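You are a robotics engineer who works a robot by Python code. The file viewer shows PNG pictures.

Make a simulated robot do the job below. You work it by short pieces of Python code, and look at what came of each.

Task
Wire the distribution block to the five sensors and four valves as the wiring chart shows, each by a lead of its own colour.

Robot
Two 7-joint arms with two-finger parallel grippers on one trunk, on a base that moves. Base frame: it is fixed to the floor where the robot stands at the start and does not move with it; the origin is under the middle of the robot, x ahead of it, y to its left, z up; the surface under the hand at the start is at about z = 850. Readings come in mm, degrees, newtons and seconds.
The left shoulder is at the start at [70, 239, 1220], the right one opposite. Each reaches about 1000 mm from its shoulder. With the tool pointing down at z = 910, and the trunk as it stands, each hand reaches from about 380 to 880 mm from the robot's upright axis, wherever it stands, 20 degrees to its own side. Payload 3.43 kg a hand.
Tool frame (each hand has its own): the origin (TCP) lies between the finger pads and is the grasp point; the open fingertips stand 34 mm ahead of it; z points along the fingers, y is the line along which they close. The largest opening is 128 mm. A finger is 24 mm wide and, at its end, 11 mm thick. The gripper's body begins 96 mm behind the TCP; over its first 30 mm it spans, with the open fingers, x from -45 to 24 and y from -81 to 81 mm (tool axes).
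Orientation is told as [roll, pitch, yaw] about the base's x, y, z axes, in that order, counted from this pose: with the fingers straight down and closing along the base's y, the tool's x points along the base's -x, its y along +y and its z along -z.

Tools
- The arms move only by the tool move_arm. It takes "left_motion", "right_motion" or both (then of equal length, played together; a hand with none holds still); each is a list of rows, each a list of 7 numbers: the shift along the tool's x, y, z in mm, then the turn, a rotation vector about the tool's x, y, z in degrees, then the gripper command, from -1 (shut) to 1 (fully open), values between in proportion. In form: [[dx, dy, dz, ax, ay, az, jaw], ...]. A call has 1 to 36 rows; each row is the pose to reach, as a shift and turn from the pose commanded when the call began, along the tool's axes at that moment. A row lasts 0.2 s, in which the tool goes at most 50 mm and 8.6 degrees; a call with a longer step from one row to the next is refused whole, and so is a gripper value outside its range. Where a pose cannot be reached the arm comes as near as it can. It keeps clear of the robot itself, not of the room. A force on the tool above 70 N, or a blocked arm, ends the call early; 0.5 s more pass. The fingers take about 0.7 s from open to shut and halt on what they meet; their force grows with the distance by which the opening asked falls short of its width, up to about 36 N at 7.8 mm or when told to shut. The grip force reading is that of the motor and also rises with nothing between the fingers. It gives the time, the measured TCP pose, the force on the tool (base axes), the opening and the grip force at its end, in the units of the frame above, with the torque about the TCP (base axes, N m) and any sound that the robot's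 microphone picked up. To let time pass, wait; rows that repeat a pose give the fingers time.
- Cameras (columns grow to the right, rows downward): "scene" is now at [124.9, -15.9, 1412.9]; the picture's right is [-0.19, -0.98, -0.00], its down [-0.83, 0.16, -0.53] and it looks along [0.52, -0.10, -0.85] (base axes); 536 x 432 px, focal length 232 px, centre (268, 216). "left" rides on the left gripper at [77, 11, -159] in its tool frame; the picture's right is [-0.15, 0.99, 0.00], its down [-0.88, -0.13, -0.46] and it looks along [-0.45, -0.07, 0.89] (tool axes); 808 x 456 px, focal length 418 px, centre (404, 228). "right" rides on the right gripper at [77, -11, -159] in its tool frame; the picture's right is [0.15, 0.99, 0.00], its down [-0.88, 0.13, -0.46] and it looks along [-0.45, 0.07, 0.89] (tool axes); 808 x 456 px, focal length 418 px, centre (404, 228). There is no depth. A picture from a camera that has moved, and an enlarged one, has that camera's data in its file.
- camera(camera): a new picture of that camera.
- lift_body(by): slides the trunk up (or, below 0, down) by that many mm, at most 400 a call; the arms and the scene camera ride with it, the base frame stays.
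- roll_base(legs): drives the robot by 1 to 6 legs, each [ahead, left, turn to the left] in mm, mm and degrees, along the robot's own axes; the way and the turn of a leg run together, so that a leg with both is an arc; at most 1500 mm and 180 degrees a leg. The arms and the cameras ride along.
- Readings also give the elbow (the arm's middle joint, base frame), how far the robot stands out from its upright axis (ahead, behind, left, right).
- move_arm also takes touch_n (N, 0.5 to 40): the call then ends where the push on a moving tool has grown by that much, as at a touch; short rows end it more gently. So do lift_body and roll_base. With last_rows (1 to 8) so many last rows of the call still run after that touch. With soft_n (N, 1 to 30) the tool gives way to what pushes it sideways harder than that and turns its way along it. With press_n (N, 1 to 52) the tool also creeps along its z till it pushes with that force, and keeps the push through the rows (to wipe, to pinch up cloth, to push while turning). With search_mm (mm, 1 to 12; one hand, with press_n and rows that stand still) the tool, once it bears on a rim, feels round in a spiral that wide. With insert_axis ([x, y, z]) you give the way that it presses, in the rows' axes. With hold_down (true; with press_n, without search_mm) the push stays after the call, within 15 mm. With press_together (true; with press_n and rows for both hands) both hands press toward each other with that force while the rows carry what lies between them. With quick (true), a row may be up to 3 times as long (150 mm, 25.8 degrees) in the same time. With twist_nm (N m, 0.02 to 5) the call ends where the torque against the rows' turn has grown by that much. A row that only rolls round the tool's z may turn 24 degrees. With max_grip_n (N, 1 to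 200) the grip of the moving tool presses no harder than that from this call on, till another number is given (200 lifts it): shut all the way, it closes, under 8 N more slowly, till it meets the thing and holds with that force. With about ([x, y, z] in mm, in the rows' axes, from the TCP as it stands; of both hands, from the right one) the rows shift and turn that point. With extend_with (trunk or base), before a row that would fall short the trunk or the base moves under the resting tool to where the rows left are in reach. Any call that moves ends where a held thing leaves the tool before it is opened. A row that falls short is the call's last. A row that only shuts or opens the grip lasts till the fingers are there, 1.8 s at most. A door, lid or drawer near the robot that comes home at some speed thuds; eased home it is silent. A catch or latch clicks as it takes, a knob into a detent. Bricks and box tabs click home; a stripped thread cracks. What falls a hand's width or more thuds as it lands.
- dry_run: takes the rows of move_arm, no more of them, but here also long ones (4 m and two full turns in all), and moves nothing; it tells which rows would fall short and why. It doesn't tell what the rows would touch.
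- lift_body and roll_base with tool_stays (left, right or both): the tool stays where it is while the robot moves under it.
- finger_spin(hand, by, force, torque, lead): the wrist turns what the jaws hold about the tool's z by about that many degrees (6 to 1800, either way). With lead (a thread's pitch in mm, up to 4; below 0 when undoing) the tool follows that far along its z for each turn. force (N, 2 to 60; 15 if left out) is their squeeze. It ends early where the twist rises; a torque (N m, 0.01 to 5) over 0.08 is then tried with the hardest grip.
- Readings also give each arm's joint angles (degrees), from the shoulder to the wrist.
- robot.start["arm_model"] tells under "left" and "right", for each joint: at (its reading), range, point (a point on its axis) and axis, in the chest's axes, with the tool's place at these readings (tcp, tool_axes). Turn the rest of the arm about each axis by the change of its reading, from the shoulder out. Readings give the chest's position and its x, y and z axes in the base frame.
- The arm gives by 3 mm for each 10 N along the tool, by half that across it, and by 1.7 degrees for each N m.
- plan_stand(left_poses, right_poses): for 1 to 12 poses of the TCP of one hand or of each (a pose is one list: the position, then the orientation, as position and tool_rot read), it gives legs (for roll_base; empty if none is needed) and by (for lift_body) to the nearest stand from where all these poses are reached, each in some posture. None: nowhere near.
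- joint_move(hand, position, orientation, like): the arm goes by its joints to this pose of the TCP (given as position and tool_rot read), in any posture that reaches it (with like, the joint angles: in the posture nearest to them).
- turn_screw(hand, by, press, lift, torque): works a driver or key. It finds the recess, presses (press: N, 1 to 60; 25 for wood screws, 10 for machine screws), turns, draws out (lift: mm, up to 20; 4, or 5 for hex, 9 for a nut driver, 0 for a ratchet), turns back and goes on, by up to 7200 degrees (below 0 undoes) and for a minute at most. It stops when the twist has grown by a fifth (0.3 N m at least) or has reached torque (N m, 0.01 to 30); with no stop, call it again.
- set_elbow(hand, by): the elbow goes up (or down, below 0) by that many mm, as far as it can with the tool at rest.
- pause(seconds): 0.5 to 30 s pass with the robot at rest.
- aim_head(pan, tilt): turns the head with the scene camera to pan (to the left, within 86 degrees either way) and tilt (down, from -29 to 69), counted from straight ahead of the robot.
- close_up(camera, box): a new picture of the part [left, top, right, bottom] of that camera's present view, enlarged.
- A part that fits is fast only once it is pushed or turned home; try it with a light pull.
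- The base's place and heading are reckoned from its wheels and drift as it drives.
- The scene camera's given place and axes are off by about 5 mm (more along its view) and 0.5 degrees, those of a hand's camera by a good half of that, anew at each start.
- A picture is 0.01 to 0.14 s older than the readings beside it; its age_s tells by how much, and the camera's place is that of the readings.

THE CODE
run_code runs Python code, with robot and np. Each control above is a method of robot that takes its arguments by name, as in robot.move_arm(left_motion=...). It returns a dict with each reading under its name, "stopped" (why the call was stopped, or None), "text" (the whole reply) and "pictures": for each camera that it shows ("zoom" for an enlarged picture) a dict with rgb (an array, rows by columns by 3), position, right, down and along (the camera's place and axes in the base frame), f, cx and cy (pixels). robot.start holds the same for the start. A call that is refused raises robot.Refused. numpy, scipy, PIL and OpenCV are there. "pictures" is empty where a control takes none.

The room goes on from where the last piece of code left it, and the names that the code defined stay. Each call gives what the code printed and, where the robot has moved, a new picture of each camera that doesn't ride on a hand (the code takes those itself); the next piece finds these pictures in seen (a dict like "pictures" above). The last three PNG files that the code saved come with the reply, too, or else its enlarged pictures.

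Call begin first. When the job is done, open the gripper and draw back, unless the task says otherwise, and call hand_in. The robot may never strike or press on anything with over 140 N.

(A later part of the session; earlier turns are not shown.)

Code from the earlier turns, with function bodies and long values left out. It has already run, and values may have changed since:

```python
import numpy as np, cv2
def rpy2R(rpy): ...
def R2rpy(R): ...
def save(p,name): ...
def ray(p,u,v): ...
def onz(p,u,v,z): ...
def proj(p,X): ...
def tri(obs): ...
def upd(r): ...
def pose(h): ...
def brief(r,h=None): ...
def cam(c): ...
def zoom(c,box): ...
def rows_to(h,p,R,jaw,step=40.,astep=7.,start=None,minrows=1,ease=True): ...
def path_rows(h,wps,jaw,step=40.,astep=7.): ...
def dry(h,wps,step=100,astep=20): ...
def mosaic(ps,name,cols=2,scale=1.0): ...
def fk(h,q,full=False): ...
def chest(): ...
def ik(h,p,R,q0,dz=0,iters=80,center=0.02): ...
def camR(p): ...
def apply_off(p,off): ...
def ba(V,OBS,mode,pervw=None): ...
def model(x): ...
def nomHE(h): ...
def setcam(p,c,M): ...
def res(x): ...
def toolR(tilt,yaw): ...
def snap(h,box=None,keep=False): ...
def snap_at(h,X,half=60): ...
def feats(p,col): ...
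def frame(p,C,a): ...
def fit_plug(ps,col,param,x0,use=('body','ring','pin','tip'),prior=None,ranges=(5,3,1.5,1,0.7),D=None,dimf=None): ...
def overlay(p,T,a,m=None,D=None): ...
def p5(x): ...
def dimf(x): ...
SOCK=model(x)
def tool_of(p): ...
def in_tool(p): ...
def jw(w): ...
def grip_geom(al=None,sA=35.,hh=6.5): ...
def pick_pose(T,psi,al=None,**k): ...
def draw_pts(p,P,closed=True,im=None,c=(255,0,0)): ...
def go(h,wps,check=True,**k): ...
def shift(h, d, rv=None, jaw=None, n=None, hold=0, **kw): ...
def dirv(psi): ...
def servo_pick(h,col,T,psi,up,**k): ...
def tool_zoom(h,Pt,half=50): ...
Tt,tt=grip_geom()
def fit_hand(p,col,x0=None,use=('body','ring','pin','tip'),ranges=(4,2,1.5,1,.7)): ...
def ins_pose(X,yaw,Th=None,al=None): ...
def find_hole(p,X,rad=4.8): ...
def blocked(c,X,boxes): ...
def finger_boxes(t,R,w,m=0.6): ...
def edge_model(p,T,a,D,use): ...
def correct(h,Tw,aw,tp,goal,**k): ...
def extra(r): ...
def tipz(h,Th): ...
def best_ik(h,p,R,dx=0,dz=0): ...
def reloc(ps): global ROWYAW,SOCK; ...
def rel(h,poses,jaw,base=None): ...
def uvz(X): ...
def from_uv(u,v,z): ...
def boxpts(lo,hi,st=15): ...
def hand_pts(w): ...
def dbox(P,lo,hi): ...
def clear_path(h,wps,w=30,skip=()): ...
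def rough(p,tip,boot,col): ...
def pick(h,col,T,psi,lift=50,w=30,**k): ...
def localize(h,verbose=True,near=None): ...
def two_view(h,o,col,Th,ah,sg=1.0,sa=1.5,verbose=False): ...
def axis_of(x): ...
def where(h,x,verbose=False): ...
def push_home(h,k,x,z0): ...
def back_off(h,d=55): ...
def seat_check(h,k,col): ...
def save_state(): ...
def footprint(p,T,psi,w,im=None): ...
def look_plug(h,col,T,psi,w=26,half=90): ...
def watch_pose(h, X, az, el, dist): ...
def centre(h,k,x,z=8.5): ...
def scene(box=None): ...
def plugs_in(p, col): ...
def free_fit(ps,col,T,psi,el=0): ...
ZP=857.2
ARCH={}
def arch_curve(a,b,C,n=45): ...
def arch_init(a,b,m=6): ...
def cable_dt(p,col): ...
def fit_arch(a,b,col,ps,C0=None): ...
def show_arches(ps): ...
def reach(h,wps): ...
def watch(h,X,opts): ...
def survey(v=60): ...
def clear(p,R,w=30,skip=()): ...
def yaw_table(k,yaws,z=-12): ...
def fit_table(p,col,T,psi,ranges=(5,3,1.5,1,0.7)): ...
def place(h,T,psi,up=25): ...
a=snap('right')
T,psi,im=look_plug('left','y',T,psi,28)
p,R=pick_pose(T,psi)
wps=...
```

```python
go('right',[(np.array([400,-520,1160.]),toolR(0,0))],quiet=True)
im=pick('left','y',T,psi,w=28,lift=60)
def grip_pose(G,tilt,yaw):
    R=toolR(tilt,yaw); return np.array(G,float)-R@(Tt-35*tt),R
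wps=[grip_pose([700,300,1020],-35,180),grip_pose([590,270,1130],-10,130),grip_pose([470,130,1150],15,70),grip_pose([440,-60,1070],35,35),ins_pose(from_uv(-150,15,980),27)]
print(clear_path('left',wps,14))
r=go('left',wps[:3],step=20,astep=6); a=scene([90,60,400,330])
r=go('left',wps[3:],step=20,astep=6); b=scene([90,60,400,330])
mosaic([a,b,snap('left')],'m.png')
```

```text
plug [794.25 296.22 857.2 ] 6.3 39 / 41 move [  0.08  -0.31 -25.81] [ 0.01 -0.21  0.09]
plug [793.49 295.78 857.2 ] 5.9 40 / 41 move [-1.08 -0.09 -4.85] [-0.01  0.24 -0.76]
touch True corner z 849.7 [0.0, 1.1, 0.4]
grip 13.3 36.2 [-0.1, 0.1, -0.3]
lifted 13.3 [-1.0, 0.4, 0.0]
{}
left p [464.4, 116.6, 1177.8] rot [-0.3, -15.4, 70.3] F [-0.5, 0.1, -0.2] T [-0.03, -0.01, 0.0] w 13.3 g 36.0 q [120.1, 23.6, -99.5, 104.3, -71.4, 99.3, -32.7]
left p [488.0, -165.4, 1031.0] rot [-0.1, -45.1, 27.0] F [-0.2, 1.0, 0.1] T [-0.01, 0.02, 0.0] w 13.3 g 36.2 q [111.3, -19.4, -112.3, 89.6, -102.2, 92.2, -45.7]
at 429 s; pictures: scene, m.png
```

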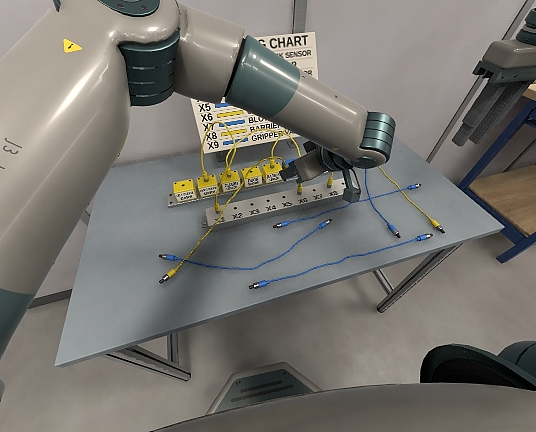

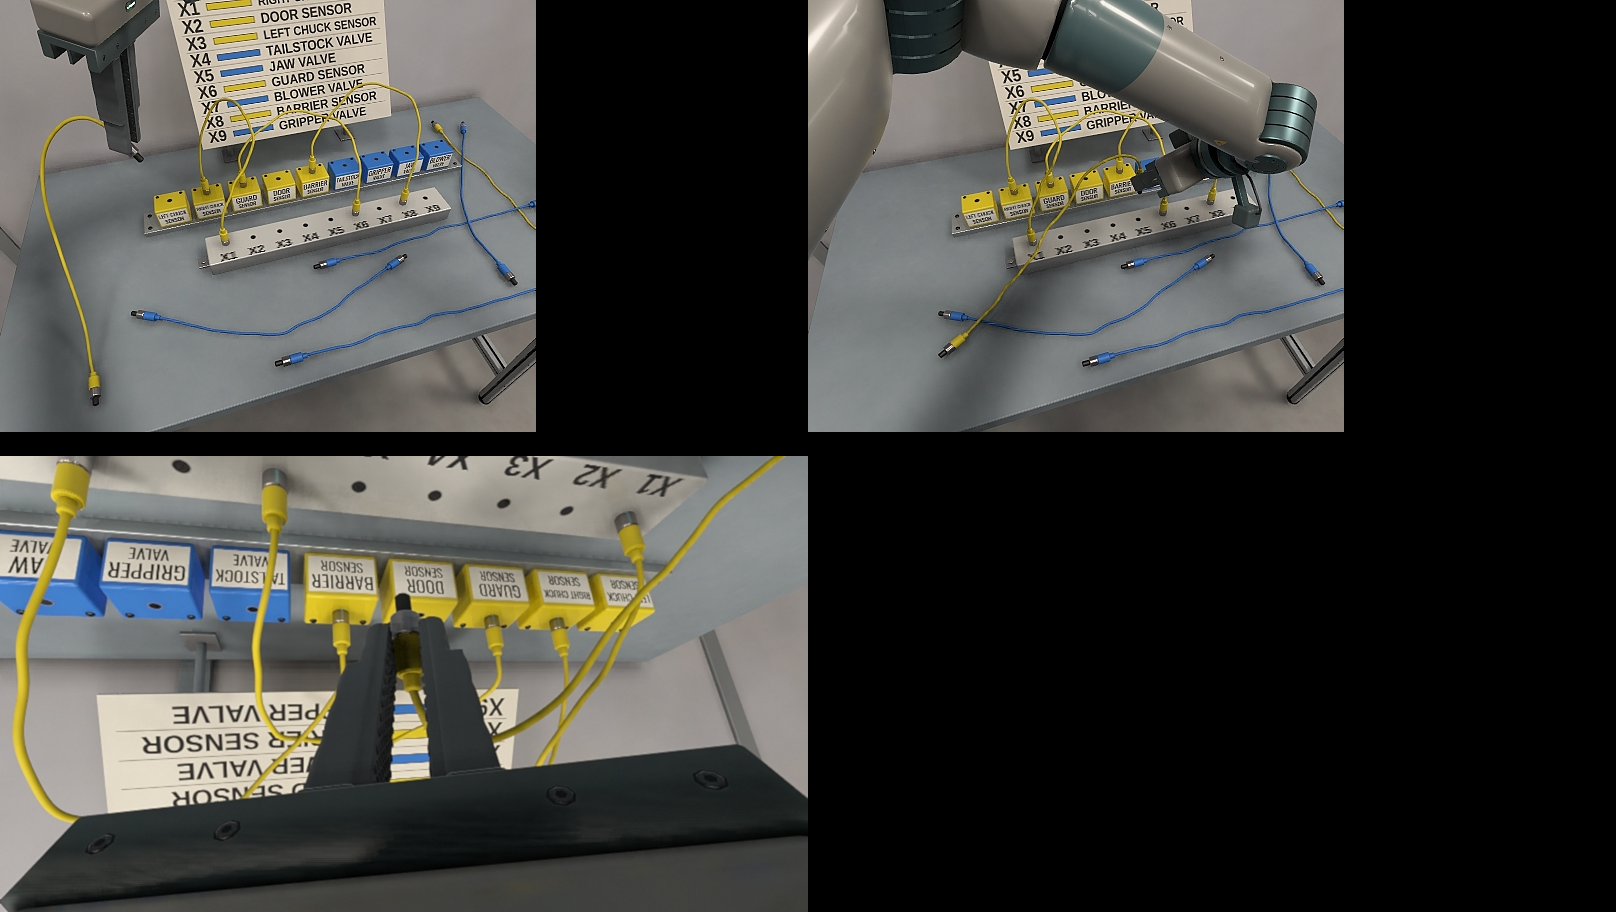

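```python
a0=-np.array([np.cos(np.radians(44.4)),0,np.sin(np.radians(44.4))]); T0h=np.array([-7.6,0,29.1])-35*a0
def guarded(h,wps,n=3,**k):
    r=go(h,wps,step=12,astep=4,touch_n=n,quiet=True,**k)
    if r['stopped'] or r.get('bad'): raise RuntimeError('guarded move stopped: '+str(r['stopped'])+str(r[h+'_force']))
    if r.get('heard'): print('HEARD',r['heard'])
    return r
guarded('left',[ins_pose(SOCK['D4']-40*dirv(27)+[0,0,40],27),ins_pose(SOCK['D4']+[0,0,15],27)]); shift('left',[0,0,0],hold=1)
x,Tw,aw,ims,tp=two_view('left',None,'y',T0h,a0,sg=0.25,sa=0.3,verbose=True); print(Tw-SOCK['D4'])
zs=scene([220,140,310,213])
mosaic(ims+[overlay(zs,Tw,aw),snap('left'),scene([110,110,400,330])],'m.png')
```

```text
loc left ['D4', 'D6'] [ 0.03 -0.12  1.02 -0.01  0.01  0.06] rms 0.03
in hand [18.17 -0.69 54.44 44.45 -0.14] G [-6.81 -0.6  29.93] 29 / 30 0.07 world [656.68 -74.28 920.67] [0.5 0.5]
[ 1.25  1.65 13.23]
at 437 s; pictures: scene, m.png
```

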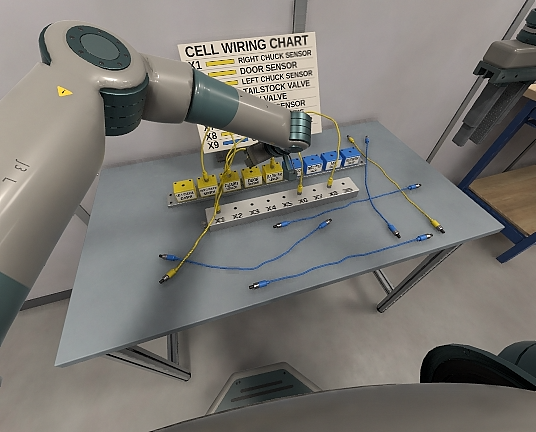

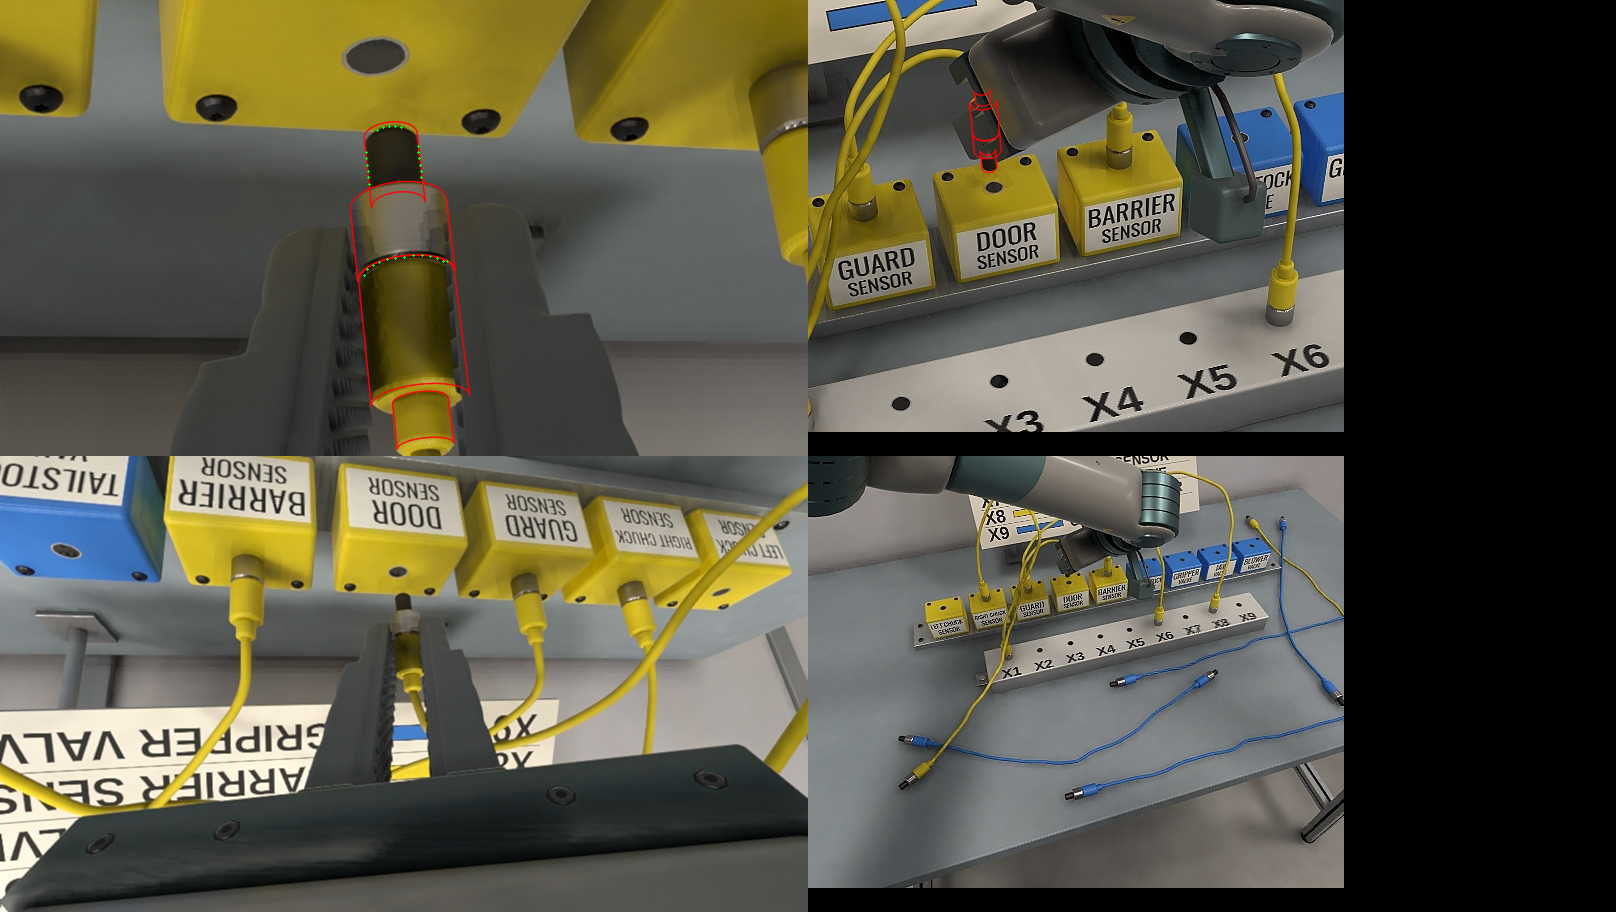

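```python
e=centre('left','D4',x)
push_home('left','D4',x,e[2]); back_off('left')
a=seat_check('left','D4','y')
t,Rr=pose('left'); guarded('left',[(t-Rr[:,2]*60-60*dirv(27),Rr)])
go('left',[(np.array([380,0,1130.]),toolR(15,0)),(np.array([330,170,1060.]),toolR(-10,-30))],quiet=True,jaw=1.0); shift('left',[0,0,0],hold=1)
pf,oh=localize('left')
mosaic([a,scene([110,110,400,330]),pf],'m.png')
```

```text
off [-0.15 -0.73  8.61] [ 0.4 -0. ] holes 2
off [0.12 0.37 8.45] [ 0.4 -0. ] holes 2
fed [ 0.8   0.06 -2.73] [-0.1, -0.3, 1.6] None None
  push [-0.15  0.26 -3.56] [1.08, 1.32, 2.74] 
  push [-0.44  0.53 -5.76] [0.94, 1.19, 4.02] 
  push [ 1.45 -0.07 -7.07] [0.9, 1.75, 5.23] 
  push [-0.1   0.31 -7.21] [0.78, 0.8, 7.81] 
  push [-0.19  0.39 -7.69] [0.03, 1.9, 9.86] 
  push [  0.12   0.36 -10.69] [0.16, 1.84, 10.55] 
  push [  1.06  -0.06 -12.96] [0.45, 0.92, 9.15] snap
  push [ -0.16   0.43 -12.13] [0.44, 1.62, 11.2] 
  push [  1.18   0.01 -12.89] [0.7, 1.48, 15.17] 
pull [0.38, -0.87, -3.2] depth [  0.12   0.26 -12.39] 
backed [0.1, 0.8, 1.0] 
loc left [] [0. 0. 0. 0. 0. 0.] rms None
at 463 s; pictures: scene, m.png
```

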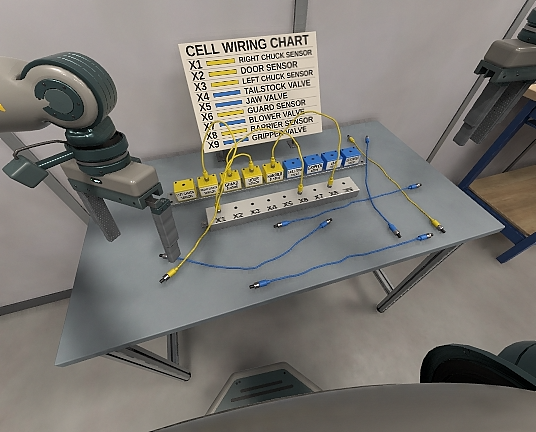

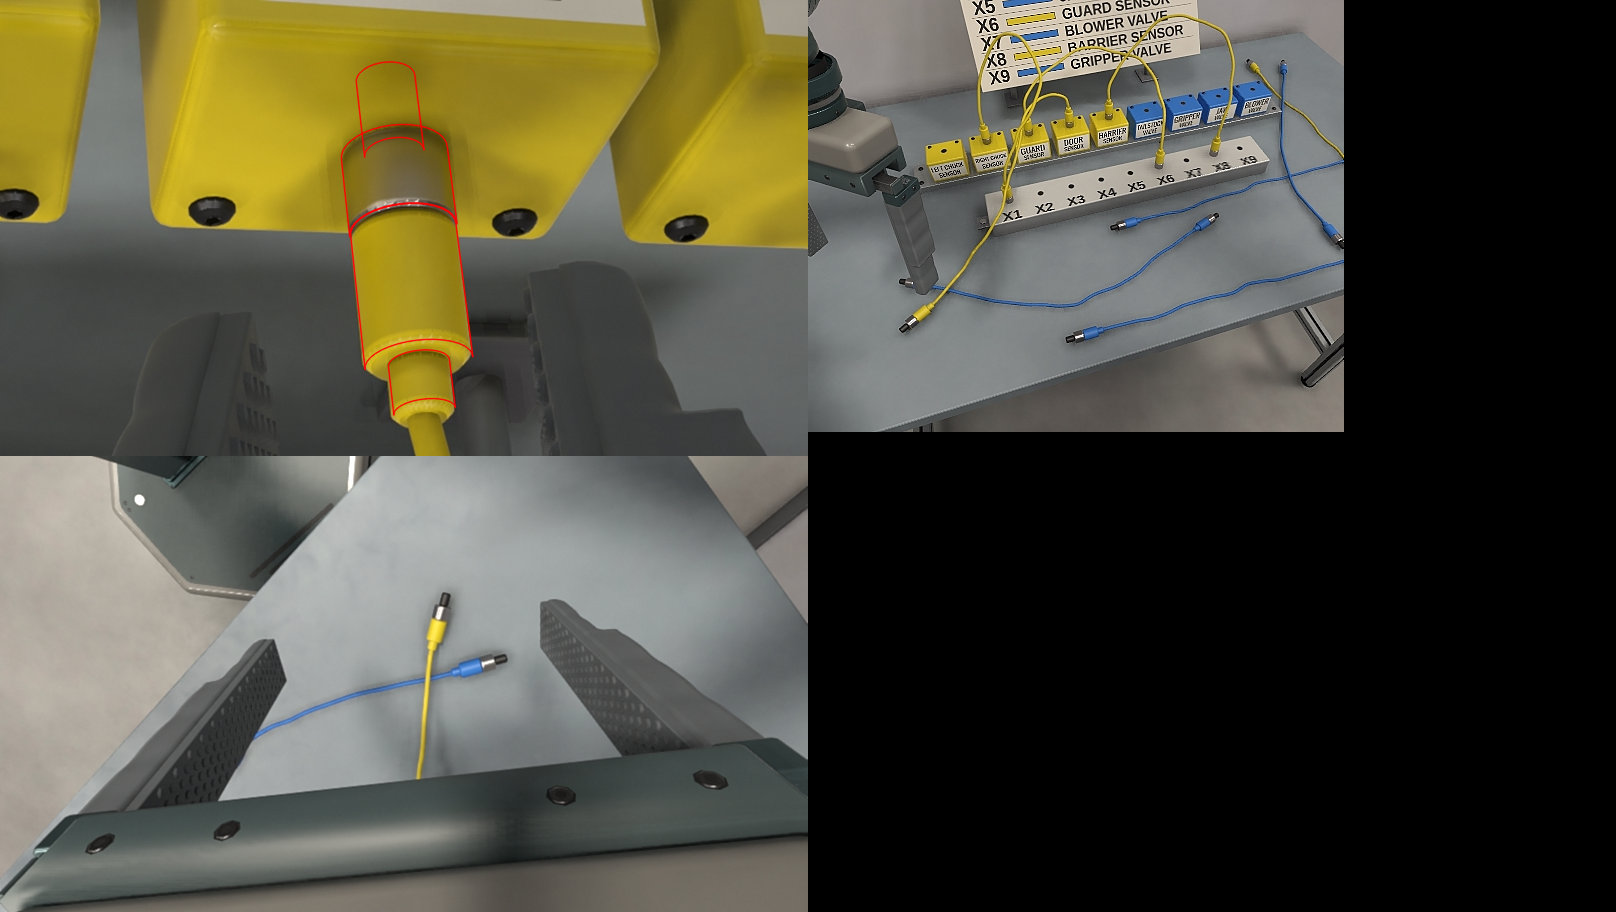

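```python
T,psi,im=rough(pf,(445,137),(431,192),'y'); p,R=pick_pose(T,psi)
for yaw in(0,15):
    wps=[(p+[0,0,90],R),(p,R),(p+[0,0,60],R),grip_pose([380,90,1000],0,-15),ins_pose(SOCK['X2']+[-40,0,60],yaw),ins_pose(SOCK['X2']+[0,0,-12],yaw)]
    print(dry('left',wps)['text'],clear_path('left',wps,14))
print(clear(p,R,28))
```

```text
plug [334.78 203.53 857.2 ] 128.1 41 / 41
every row is in reach {'fblock': 6, 'fplug': 21, 'bblock': 57, 'bplug': 47, 'fX1': 26, 'bX1': 27}
every row is in reach {'fblock': 6, 'fplug': 25, 'bblock': 57, 'bplug': 47, 'fX1': 27, 'bX1': 27}
{'fchart': np.float64(280.91337991902594), 'fwall': np.float64(437.79028972477465), 'fdev': np.float64(166.5363788609358), 'fblock': np.float64(89.70948751943656), 'fplug': np.float64(105.31578578019865), 'bchart': np.float64(188.7403590253689), 'bwall': np.float64(334.48596114342394), 'bdev': np.float64(102.55153543684516), 'bblock': np.float64(56.927656159965466), 'table': np.float64(69.28935777509514), 'bplug': np.float64(46.54983473388449), 'fX1': np.float64(115.15829508344237), 'bX1': np.float64(27.48841332984952), 'fX6': np.float64(244.25491946153497), 'bX6': np.float64(127.49240346632313), 'fX8': np.float64(353.9601925132505), 'bX8': np.float64(209.61980401115238)}
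at 463 s; pictures: scene, 825_zoom.png
```

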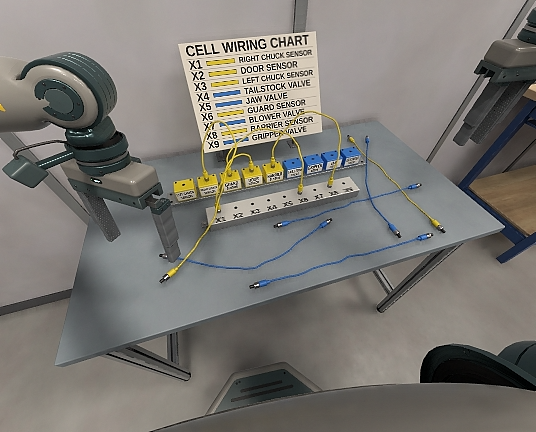

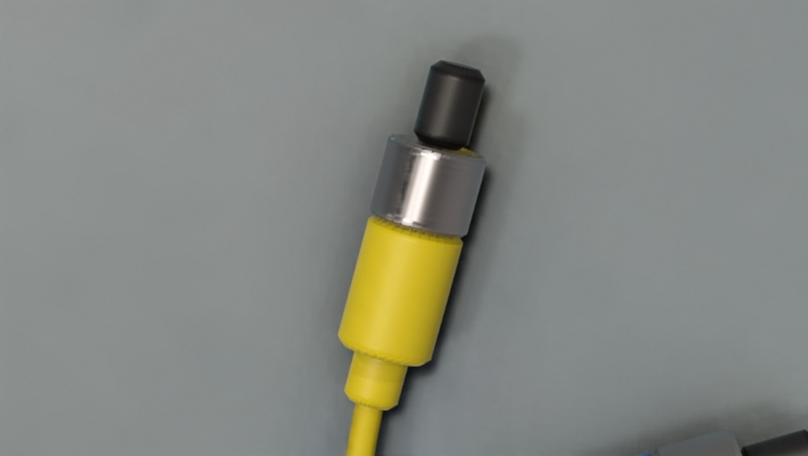

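```python
go('left',[(p+[0,0,90],R)],jaw=jw(28),quiet=True)
im=pick('left','y',T,psi,w=28,lift=60)
wps=[grip_pose([380,90,1000],0,-15),ins_pose(SOCK['X2']+[-50,0,60],8),ins_pose(SOCK['X2']+[0,0,15],8)]
r=go('left',wps,step=20,astep=6); shift('left',[0,0,0],hold=1)
x,Tw,aw,ims,tp=two_view('left',None,'y',T0h,a0,sg=0.25,sa=0.3,verbose=True); print(Tw-SOCK['X2'])
mosaic(ims+[snap('left'),scene([110,110,400,330])],'m.png')
```

```text
plug [335.56 202.93 857.2 ] 128.3 38 / 41 move [ -0.24   0.35 -22.37] [ 0.1  -0.03  0.38]
plug [333.94 202.27 857.2 ] 128.7 39 / 41 move [-1.7  -0.24 -8.35] [-0.02 -0.15  0.11]
touch True corner z 850.8 [-0.9, 0.9, -0.5]
grip 13.1 35.7 [1.0, 0.5, 0.1]
lifted 13.1 [0.3, -0.5, -0.3]
left p [498.8, -11.4, 949.8] rot [-0.1, -45.3, 7.8] F [-0.1, -0.5, 0.3] T [-0.01, 0.03, -0.01] w 13.1 g 36.1 q [102.9, 5.0, -119.4, 119.4, -130.9, 86.5, -48.5]
loc left ['X2', 'X3', 'X4', 'X5'] [ 0.16  0.45 -0.12 -0.03 -0.01 -0.06] rms 0.07
in hand [17.73 -0.34 53.44 43.83 -0.05] G [-7.52 -0.31 29.2 ] 26 / 29 0.11 world [525.07  -8.24 899.  ] [0.8 0.2]
[-0.03 -0.28 16.66]
at 479 s; pictures: scene, m.png
```

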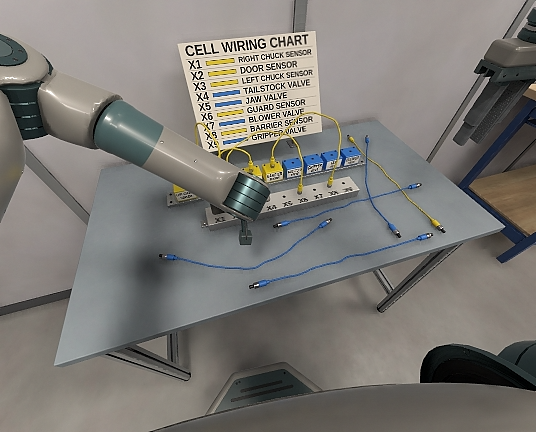

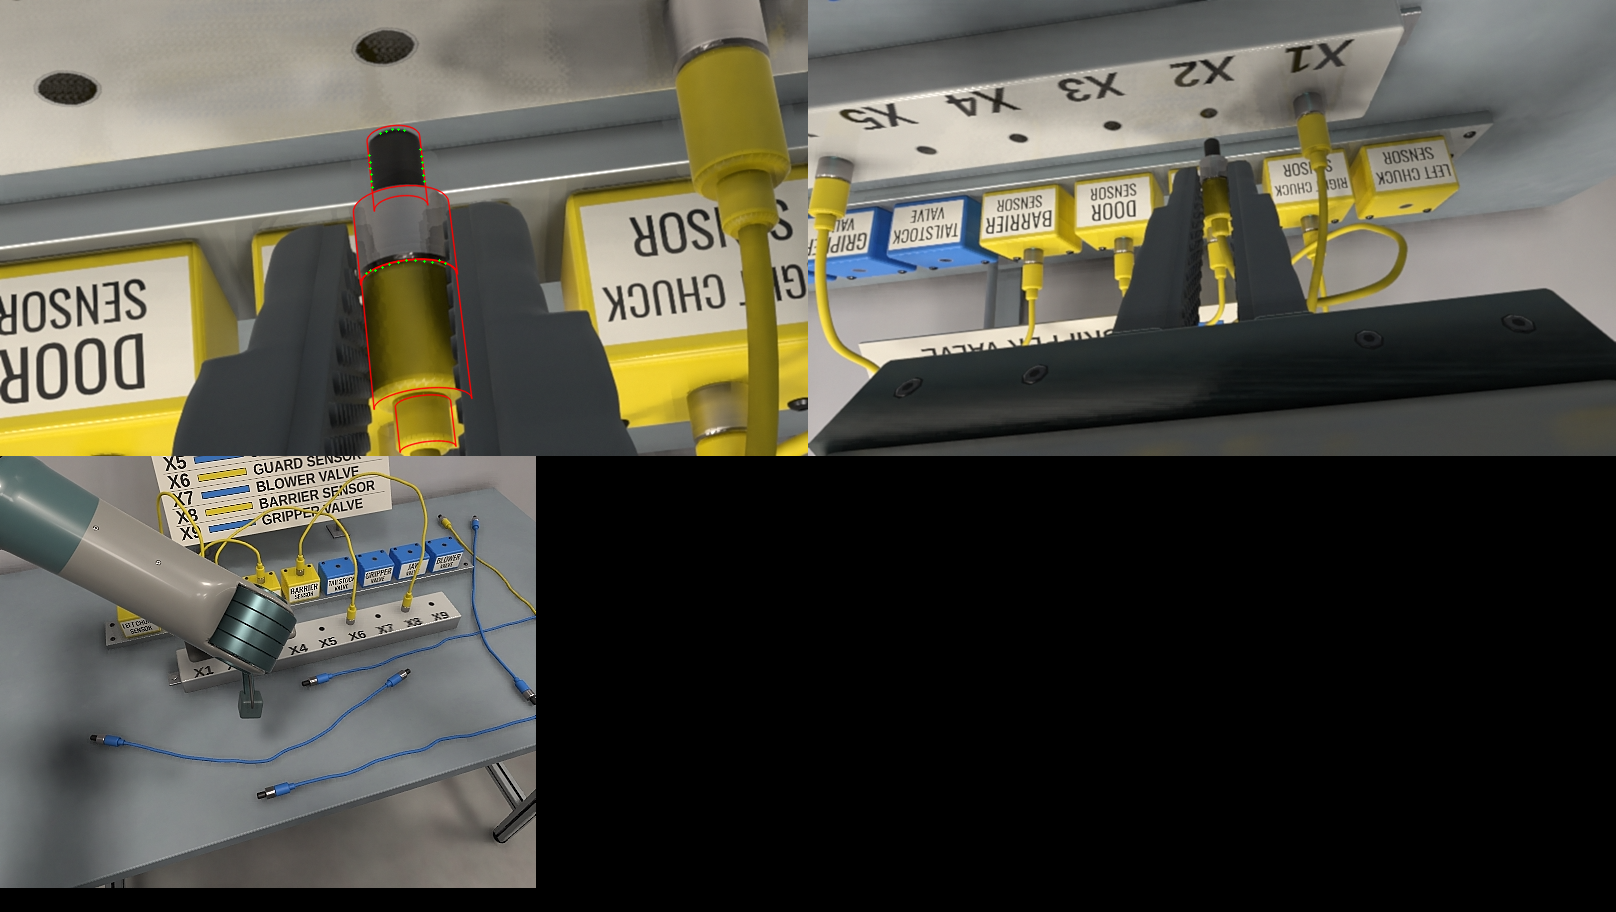

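```python
e=centre('left','X2',x)
push_home('left','X2',x,e[2]); back_off('left')
a=seat_check('left','X2','y'); back_off('left',30)
go('left',[(np.array([400,120,1150.]),toolR(20,-20))],quiet=True)
ps=survey(60)
mosaic(ps+[a],'m.png')
```

```text
off [-0.2   0.38  9.44] [0.4 0.3] holes 4
fed [-0.24 -0.07 -2.14] [0.3, 0.4, 1.9] None None
  push [-0.9   0.1  -3.48] [-0.6, -0.11, 4.53] 
  push [-0.57  0.02 -5.26] [-0.26, 0.29, 3.79] 
  push [-0.89  0.06 -5.97] [-1.11, -0.65, 6.36] 
  push [-0.37 -0.09 -7.15] [-0.44, 0.74, 9.42] 
  push [-0.7   0.06 -9.64] [-2.81, 0.01, 10.41] 
  push [ -0.63   0.06 -11.13] [-1.65, -0.41, 8.6] snap
  push [ -0.42  -0.   -11.75] [-2.93, 0.13, 10.33] 
  push [ -0.49   0.02 -11.8 ] [-2.06, 0.19, 15.31] 
pull [-0.85, 0.11, -5.95] depth [ -1.22   0.18 -11.3 ] 
backed [-0.3, -0.9, -0.1] 
backed [0.3, -0.8, 0.4] 
watch left 130 28 540 [ 396.19  140.82 1179.28]
watch right -135 35 500 [ 414.27 -274.66 1195.74]
at 503 s; pictures: scene, m.png
```

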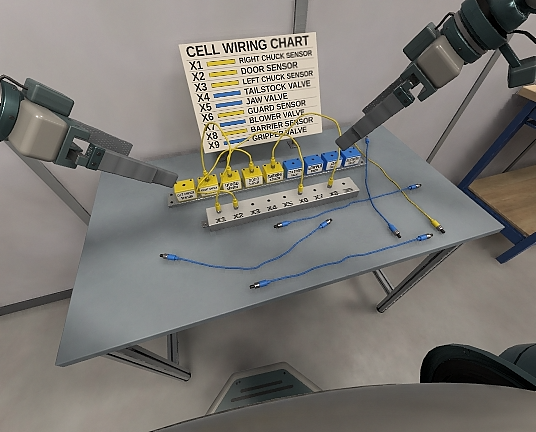

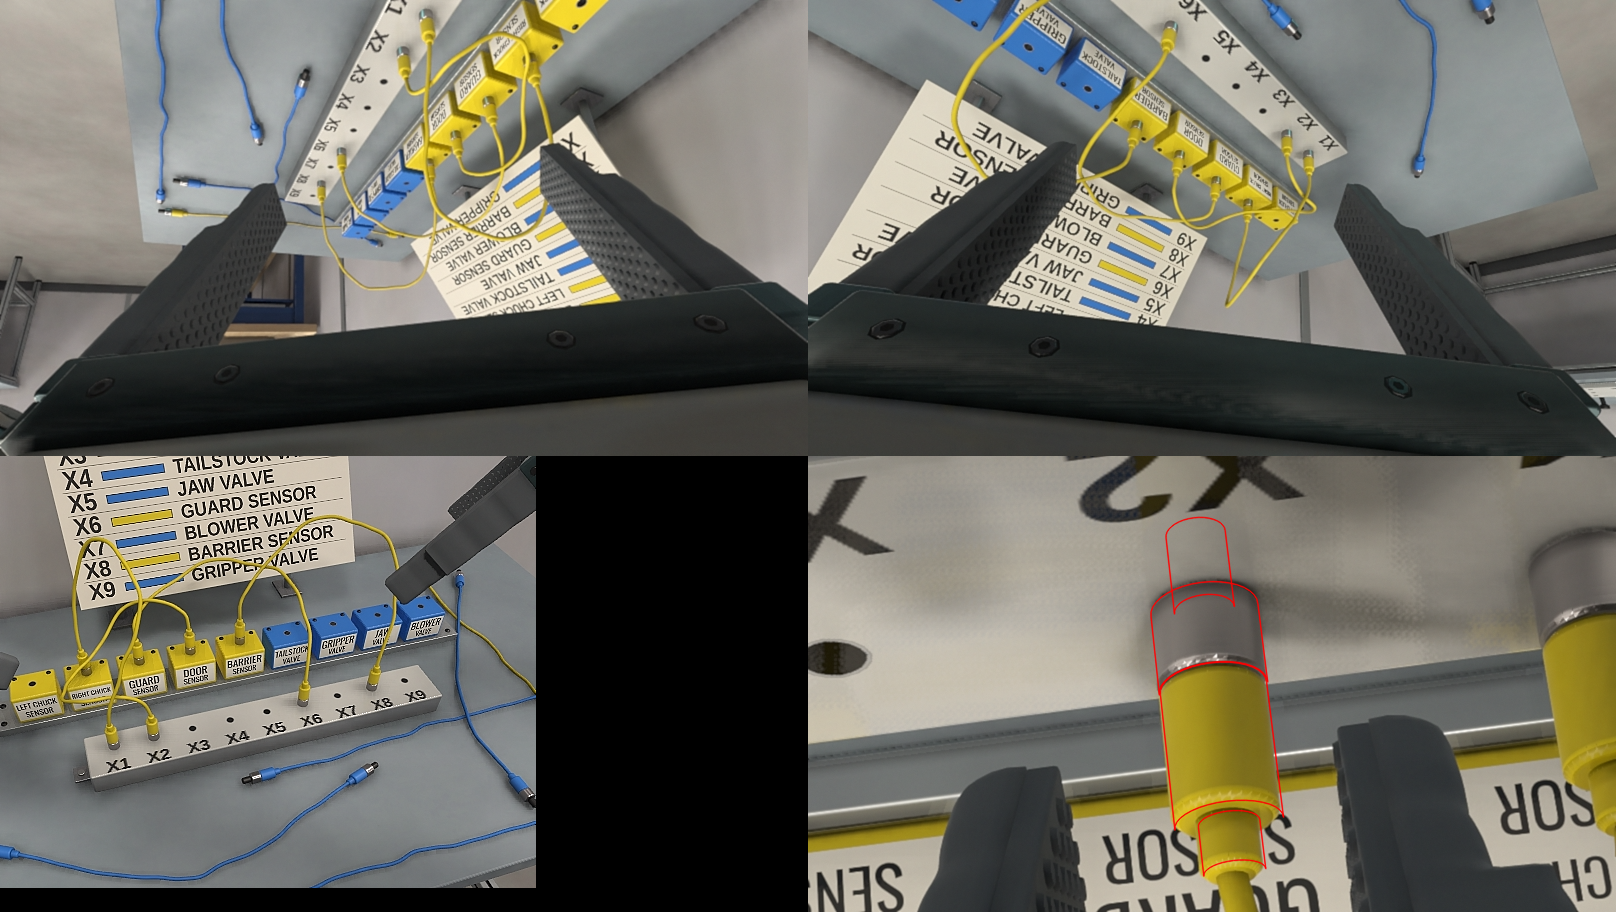

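```python
def refit(ps):
    for (a,b),(col,C) in list(ARCH.items()): fit_arch(a,b,col,ps,C)
ps.append(snap('scene'))
ps=ps[:3]
refit(ps)
C0=np.array([from_uv(*q) for q in [(-110,190,950),(-85,250,935),(-50,255,945),(-25,205,985),(-10,150,1010),(0,100,995)]]).ravel()
fit_arch('X2','D4','y',ps,C0)
mosaic(show_arches(ps),'m.png')
yaw_table('D6',[-10,10,20,30,40,50,70,85]);yaw_table('D7',[-10,10,30,50,70,85,96])
```

```text
X1 D2 cost 37.7
[[-124, 190, 981], [-114, 161, 1035], [-81, 145, 1084], [-28, 167, 1105], [5, 198, 1068], [6, 215, 1008]]
X6 D3 cost 61.6
[[-97, -61, 975], [-42, -65, 1004], [16, -45, 1009], [54, 4, 1010], [54, 64, 999], [25, 118, 988]]
X8 D5 cost 186.4
[[-110, -169, 980], [-76, -183, 1031], [-24, -173, 1061], [19, -129, 1064], [26, -71, 1038], [11, -24, 1000]]
X2 D4 cost 48.9
[[-123, 192, 966], [-102, 247, 954], [-48, 250, 932], [-3, 209, 938], [23, 165, 973], [18, 108, 989]]
D6 -10 {'fplug': 29, 'fX6': -9, 'bX6': 25, 'fX8': 38}
D6 10 {'fplug': 38, 'fX6': -9, 'bX6': 26, 'bX8': 12}
D6 20 {'fX6': -4, 'bX6': 29, 'bX8': 0}
D6 30 {'fX6': 3, 'bX6': 34, 'fX8': 37, 'bX8': -13}
D6 40 {'fX6': 14, 'fX8': 33, 'bX8': -26}
D6 50 {'fX6': 24, 'fX8': 37, 'bX8': -27}
D6 70 {'fX6': 39, 'fX8': 33, 'bX8': -22}
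D6 85 {'bchart': 34, 'fX8': 38, 'bX8': -24}
D7 -10 {'fX6': 28, 'bX6': 12, 'fX8': 22, 'bX8': 9}
D7 10 {'bX6': 31, 'fX8': -1, 'bX8': 0}
D7 30 {'fX8': 0, 'bX8': -4}
D7 50 {'fX8': 4, 'bX8': -2}
D7 70 {'fX8': 29, 'bX8': 4}
D7 85 {'bX8': 15}
D7 96 {'bchart': 34, 'bX8': 26}
at 503 s; pictures: m.png
```

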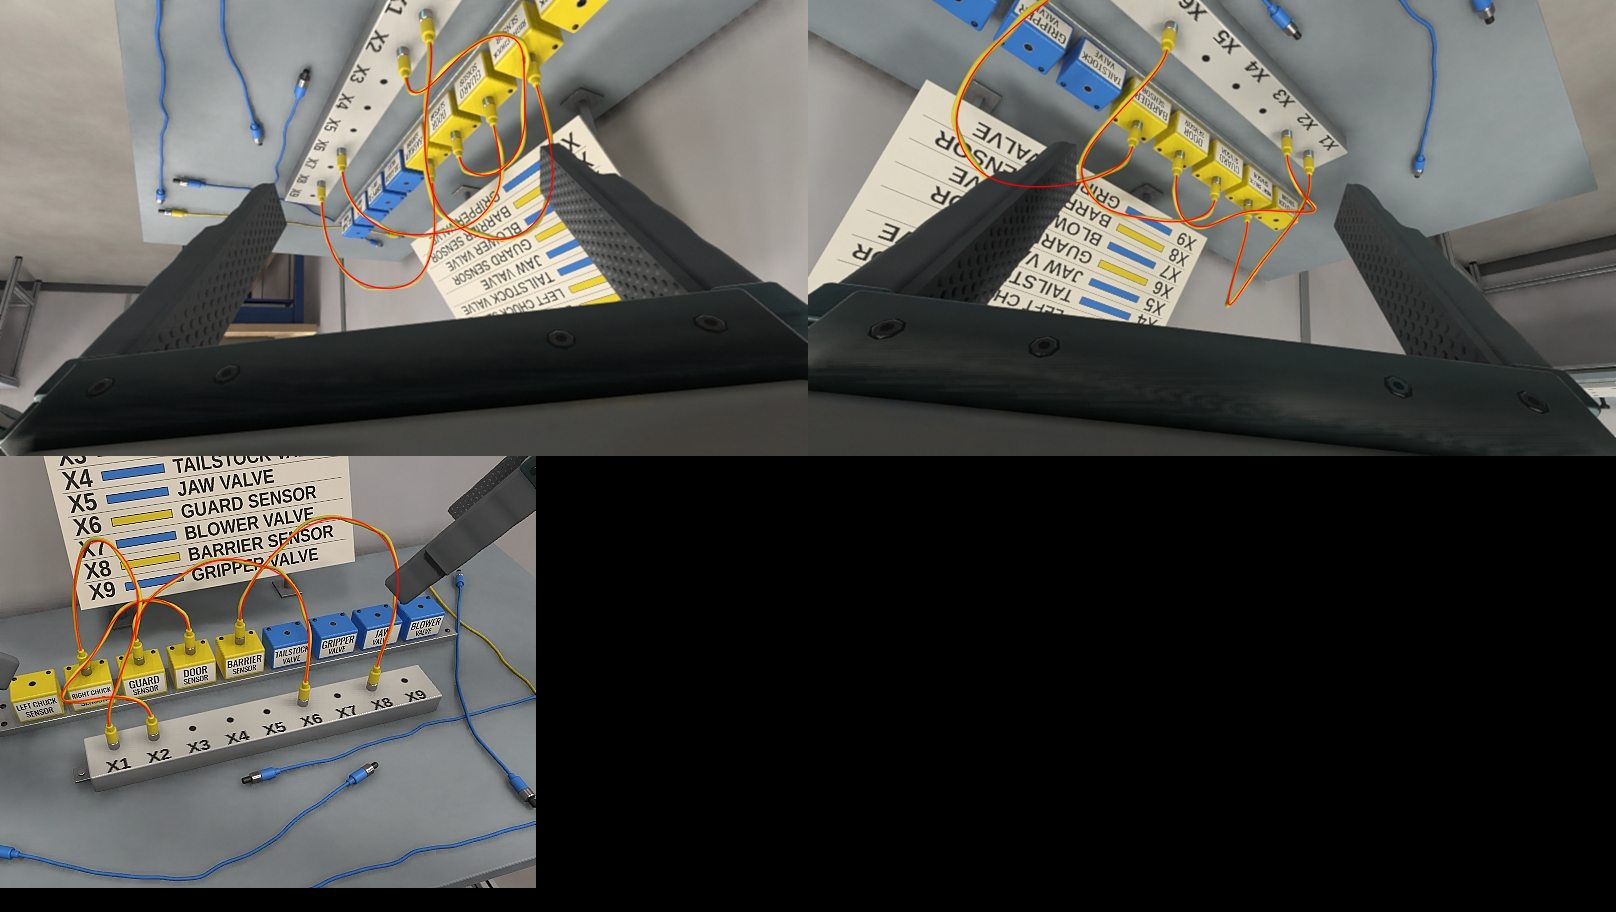

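```python
def best_ik(h,p,R,dx=0,dy=0,dz=0):
    best=(-1,None)
    for q0 in([100,40,-90,115,-90,90,-100],[100,40,-90,115,-90,90,60],[90,50,-100,115,-130,70,-60],[90,40,-95,90,-80,45,140]):
        q,err,m,el=ik(h,np.array(p)-[dx,dy,0],R,q0,dz,iters=40)
        if err<1 and m>best[0]: best=(m,q)
    return best
z=ps[2]; T=onz(z,379,307,ZP); B=onz(z,352,325,ZP); psi=np.degrees(np.arctan2(*(T-B)[1::-1])); print(T,psi); TBa=(T,psi)
for dy in(-150,-250):
    for h,nm,ps_ in [('left','BaR',pick_pose(T,psi)),('left','D6',ins_pose(SOCK['D6'],28)),('left','preD6',ins_pose(SOCK['D6']-150*dirv(28)+[0,0,70],28)),('left','X4',ins_pose(SOCK['X4'],6)),('left','X3',ins_pose(SOCK['X3'],6)),('left','D1',ins_pose(SOCK['D1'],-70)),('right','BdF',pick_pose([872,-622,ZP],-16)),('right','YeF',pick_pose([880,-542,ZP],7)),('right','D7',ins_pose(SOCK['D7'],85)),('right','D8',ins_pose(SOCK['D8'],85)),('right','D9',ins_pose(SOCK['D9'],85)),('right','X9',ins_pose(SOCK['X9'],15)),('right','X7',ins_pose(SOCK['X7'],6)),('right','X5',ins_pose(SOCK['X5'],6)),('right','BdN',pick_pose([350,-468,ZP],200)),('right','BcR',pick_pose([520,-600,ZP],-84)),('right','BbR',pick_pose([338,-566,ZP],-100))]:
        m,q=best_ik(h,*ps_,0,dy); print(dy,h,nm,round(m),None if q is None else np.round(q))
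```

```text
[ 447.02 -292.19  857.2 ] -64.03909891003104
-150 left BaR 24 [  60.   24.  -82.  120. -139.   60.   32.]
-150 left D6 13 [  95.  -10. -112.   71. -121.   86.  -66.]
-150 left preD6 5 [ 107.  -18. -111.   85. -106.   94.  -50.]
-150 left X4 23 [  96.   14. -117.  121. -139.   88.  -57.]
-150 left X3 18 [  94.   23. -115.  126. -143.   89.  -61.]
-150 left D1 53 [ 79.  56. -86.  79. -57.  56. 119.]
-150 right BdF 41 [  80.   36.  -98.   50. -123.   39.   52.]
-150 right YeF 47 [  73.   36.  -80.   49. -108.   36.   10.]
-150 right D7 50 [ 80.  35. -85.  61. -55.  65. 110.]
-150 right D8 42 [ 80.  37. -84.  53. -52.  73. 101.]
-150 right D9 33 [ 81.  36. -83.  38. -50.  82.  91.]
-150 right X9 18 [  71.   56.  -86.  126. -146.   64. -114.]
-150 right X7 15 [  86.   36. -106.  127. -149.   79.  -83.]
-150 right X5 19 [  93.   19. -113.  122. -145.   82.  -70.]
-150 right BdN 10 [  88.   37. -112.   89.  -68.  105. -149.]
-150 right BcR 11 [  89.   40. -115.  101. -119.  104.  149.]
-150 right BbR -1 None
-250 left BaR 18 [  61.   39.  -83.  126. -134.   52.   27.]
-250 left D6 26 [  97.    3. -114.   86. -123.   85.  -62.]
-250 left preD6 17 [ 111.   -6. -115.  101. -107.   91.  -45.]
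-250 left X4 15 [  90.   32. -111.  129. -146.   89.  -68.]
-250 left X3 12 [  85.   41. -106.  132. -150.   88.  -76.]
-250 left D1 48 [ 77.  58. -82.  66. -52.  67. 106.]
-250 right BdF 34 [  81.   31. -101.   57. -130.   45.   67.]
-250 right YeF 47 [  78.   31.  -94.   57. -117.   35.   34.]
-250 right D7 51 [ 81.  28. -87.  64. -58.  59. 118.]
-250 right D8 50 [ 81.  32. -85.  59. -55.  65. 111.]
-250 right D9 44 [ 80.  35. -84.  52. -53.  71. 103.]
-250 right X9 15 [  78.   42.  -95.  125. -149.   72. -101.]
-250 right X7 19 [  93.   19. -112.  120. -145.   80.  -72.]
-250 right X5 26 [  96.    4. -114.  111. -138.   80.  -65.]
-250 right BdN 12 [  87.   27. -111.   87.  -63.  103. -141.]
-250 right BcR 11 [  92.   27. -119.   99. -110.  104.  159.]
-250 right BbR 8 [  97.   23. -128.  120.  -90.   99. -164.]
at 503 s; pictures: none, as the robot has not moved
```

```python
go('left',[(np.array([380,350,1180.]),toolR(10,-20))],quiet=True)
go('right',[(np.array([400,-250,1180.]),toolR(10,10))],quiet=True)
r=upd(robot.roll_base(legs=[[0,-220,0]])); print(r['stopped'],r['robot x, y, heading'],r.get('heard'))
upd(robot.aim_head(pan=0,tilt=50))
go('right',[(np.array([480,-420,1130.]),toolR(10,20))],quiet=True,jaw=1.0)
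go('left',[(np.array([400,-60,1130.]),toolR(0,-10))],quiet=True,jaw=1.0); shift('left',[0,0,0],hold=1)
a=snap('left'); b=snap('right'); old={k:v.copy() for k,v in SOCK.items()}
n=reloc([a,b]); n=reloc([a,b])
dS=SOCK['D5']-old['D5']
for k in ARCH: ARCH[k]=(ARCH[k][0],(ARCH[k][1].reshape(-1,3)+dS).ravel())
def mark(p):
    im=p['rgb'].copy()
    for k,X in SOCK.items():
        im=draw_pts(p,[X+6*dirv(t) for t in range(0,360,30)],True,im)
    return im
mosaic([mark(a),mark(b)],'m.png')
```

```text
None [-86.1, -214.7, 0.0] None
reloc [0.83 4.32 0.08] 8 holes [[-0.05 -0.24  0.12  0.04 -0.   -0.02]
 [-0.07  0.13  0.04 -0.03 -0.02  0.06]]
reloc [0. 0. 0.] 8 holes [[-0.04 -0.24  0.12  0.04 -0.   -0.02]
 [-0.07  0.14  0.04 -0.03 -0.02  0.05]]
at 515 s; pictures: scene, m.png
```

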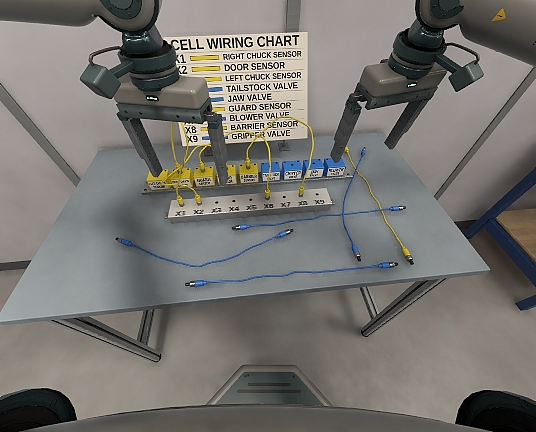

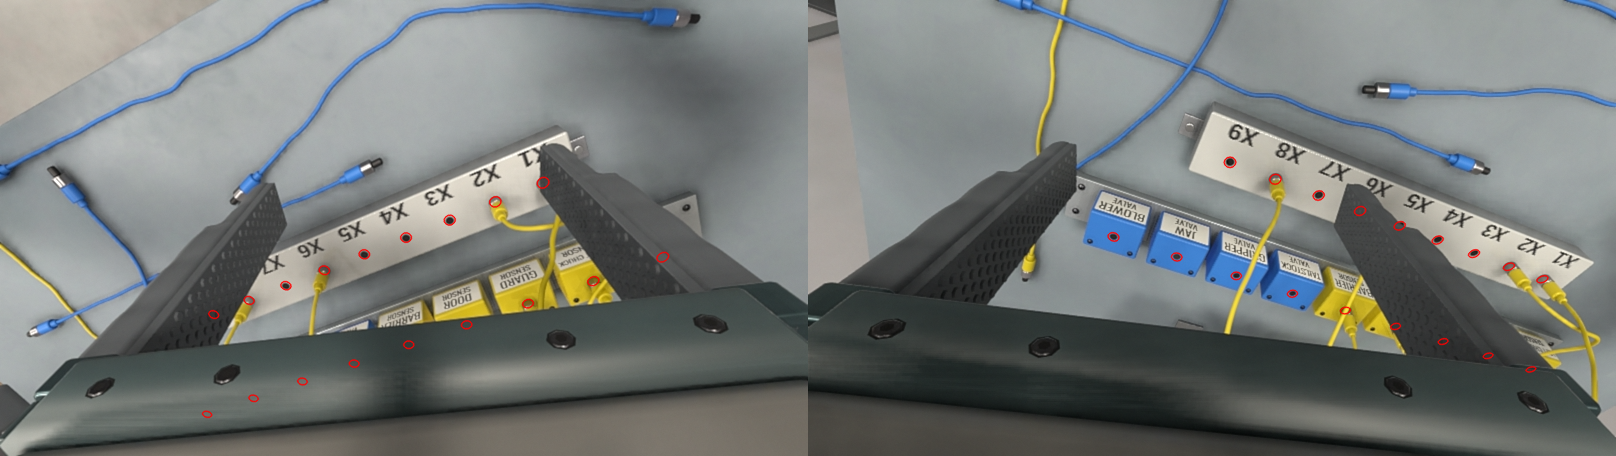

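```python
go('right',[(np.array([480,-680,1160.]),toolR(0,0))],quiet=True)
T,psi=TBa; T=T+dS; p,R=pick_pose(T,psi)
wps=[(np.array([370,-150,1120.]),toolR(-10,60)),(p+[-20,0,120],R),(p+[0,0,70],R)]
print(clear_path('left',wps))
go('left',wps,jaw=jw(30))
T,psi,im=look_plug('left','b',T,psi,28); save(im,'m.png'); p,R=pick_pose(T,psi)
def d6path(yaw=28):
    return [grip_pose([300,-380,990],-20,95),grip_pose([380,-330,1020],20,45),ins_pose(from_uv(-190,-110,965),15),ins_pose(from_uv(-90,-110,960),20),ins_pose(from_uv(-30,-92,945),yaw),ins_pose(SOCK['D6']+[0,0,15],yaw)]
wps=[(p,R),(p+[0,0,60],R)]+d6path()+[ins_pose(SOCK['D6']+[0,0,-12],28)]
print(dry('left',wps)['text'],clear_path('left',wps,14))
```

```text
{}
left p [425.9, -244.5, 954.6] rot [0.4, 45.1, 115.8] F [0.2, 1.4, 0.0] T [-0.02, -0.02, 0.02] w 29.6 g 0.1 q [97.1, 31.7, -114.1, 129.3, -138.2, 37.1, 58.3]
plug [ 446.21 -284.1   857.2 ] -64.1 39 / 41
every row is in reach {'fdev': 6, 'fplug': 48, 'fX6': 2, 'bX6': 33, 'fX8': 31, 'bX8': -10}
at 523 s; pictures: scene, m.png
```

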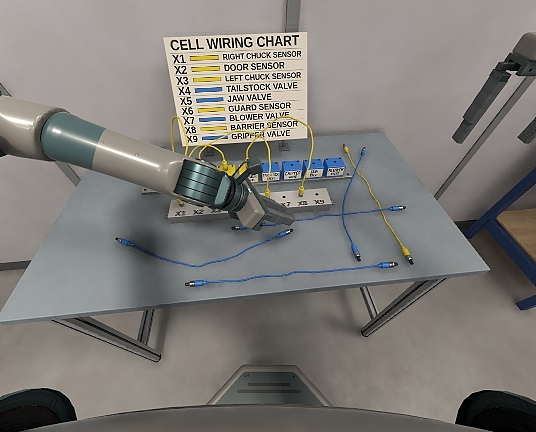

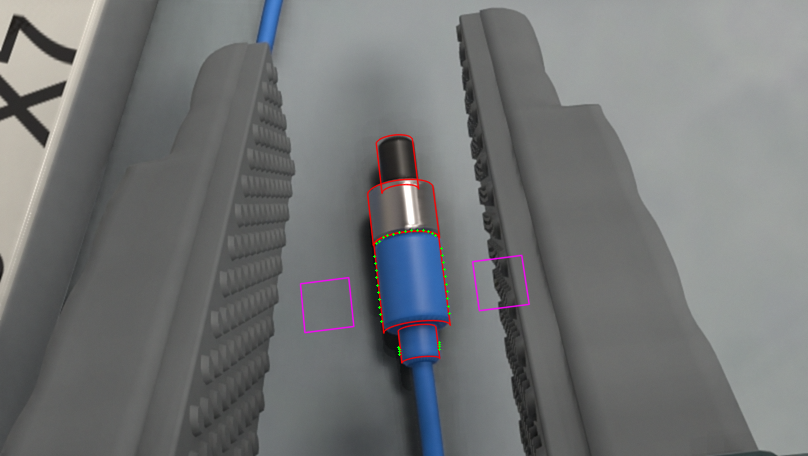

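```python
im=pick('left','b',T,psi,w=28,lift=60)
wps=d6path()
r=go('left',wps[:3],step=20,astep=6); shift('left',[0,0,0],hold=1)
x,Tw,aw,ims,tp=two_view('left',None,'b',T0h,a0,sg=0.25,sa=0.3,verbose=True)
mosaic(ims+[snap('left'),scene([100,90,400,330])],'m.png')
```

```text
plug [ 445.38 -283.2   857.2 ] -64.3 39 / 41 move [ -0.76   0.87 -25.35] [ 0.1  -0.23 -0.42]
plug [ 445.74 -284.37  857.2 ] -64.3 40 / 41 move [-0.11 -0.23 -5.37] [0.07 0.   0.06]
touch True corner z 849.5 [-0.2, -0.2, 0.3]
grip 13.4 36.3 [0.4, 0.1, 0.2]
lifted 13.4 [-0.5, -0.1, -0.4]
left p [462.9, -282.5, 1014.4] rot [-0.7, -44.6, 15.3] F [-0.1, -0.4, 0.3] T [0.0, 0.04, -0.02] w 13.4 g 36.4 q [122.4, -10.2, -122.3, 115.8, -107.9, 76.2, -37.3]
loc left ['X4', 'X5', 'X7', 'X9'] [ 0.07  0.66  1.08 -0.11  0.02 -0.05] rms 0.03
in hand [18.96 -0.6  54.   43.09 -0.12] G [-6.6  -0.53 30.09] 28 / 30 0.09 world [ 488.88 -276.64  962.49] [2.  1.1]
at 541 s; pictures: scene, m.png
```

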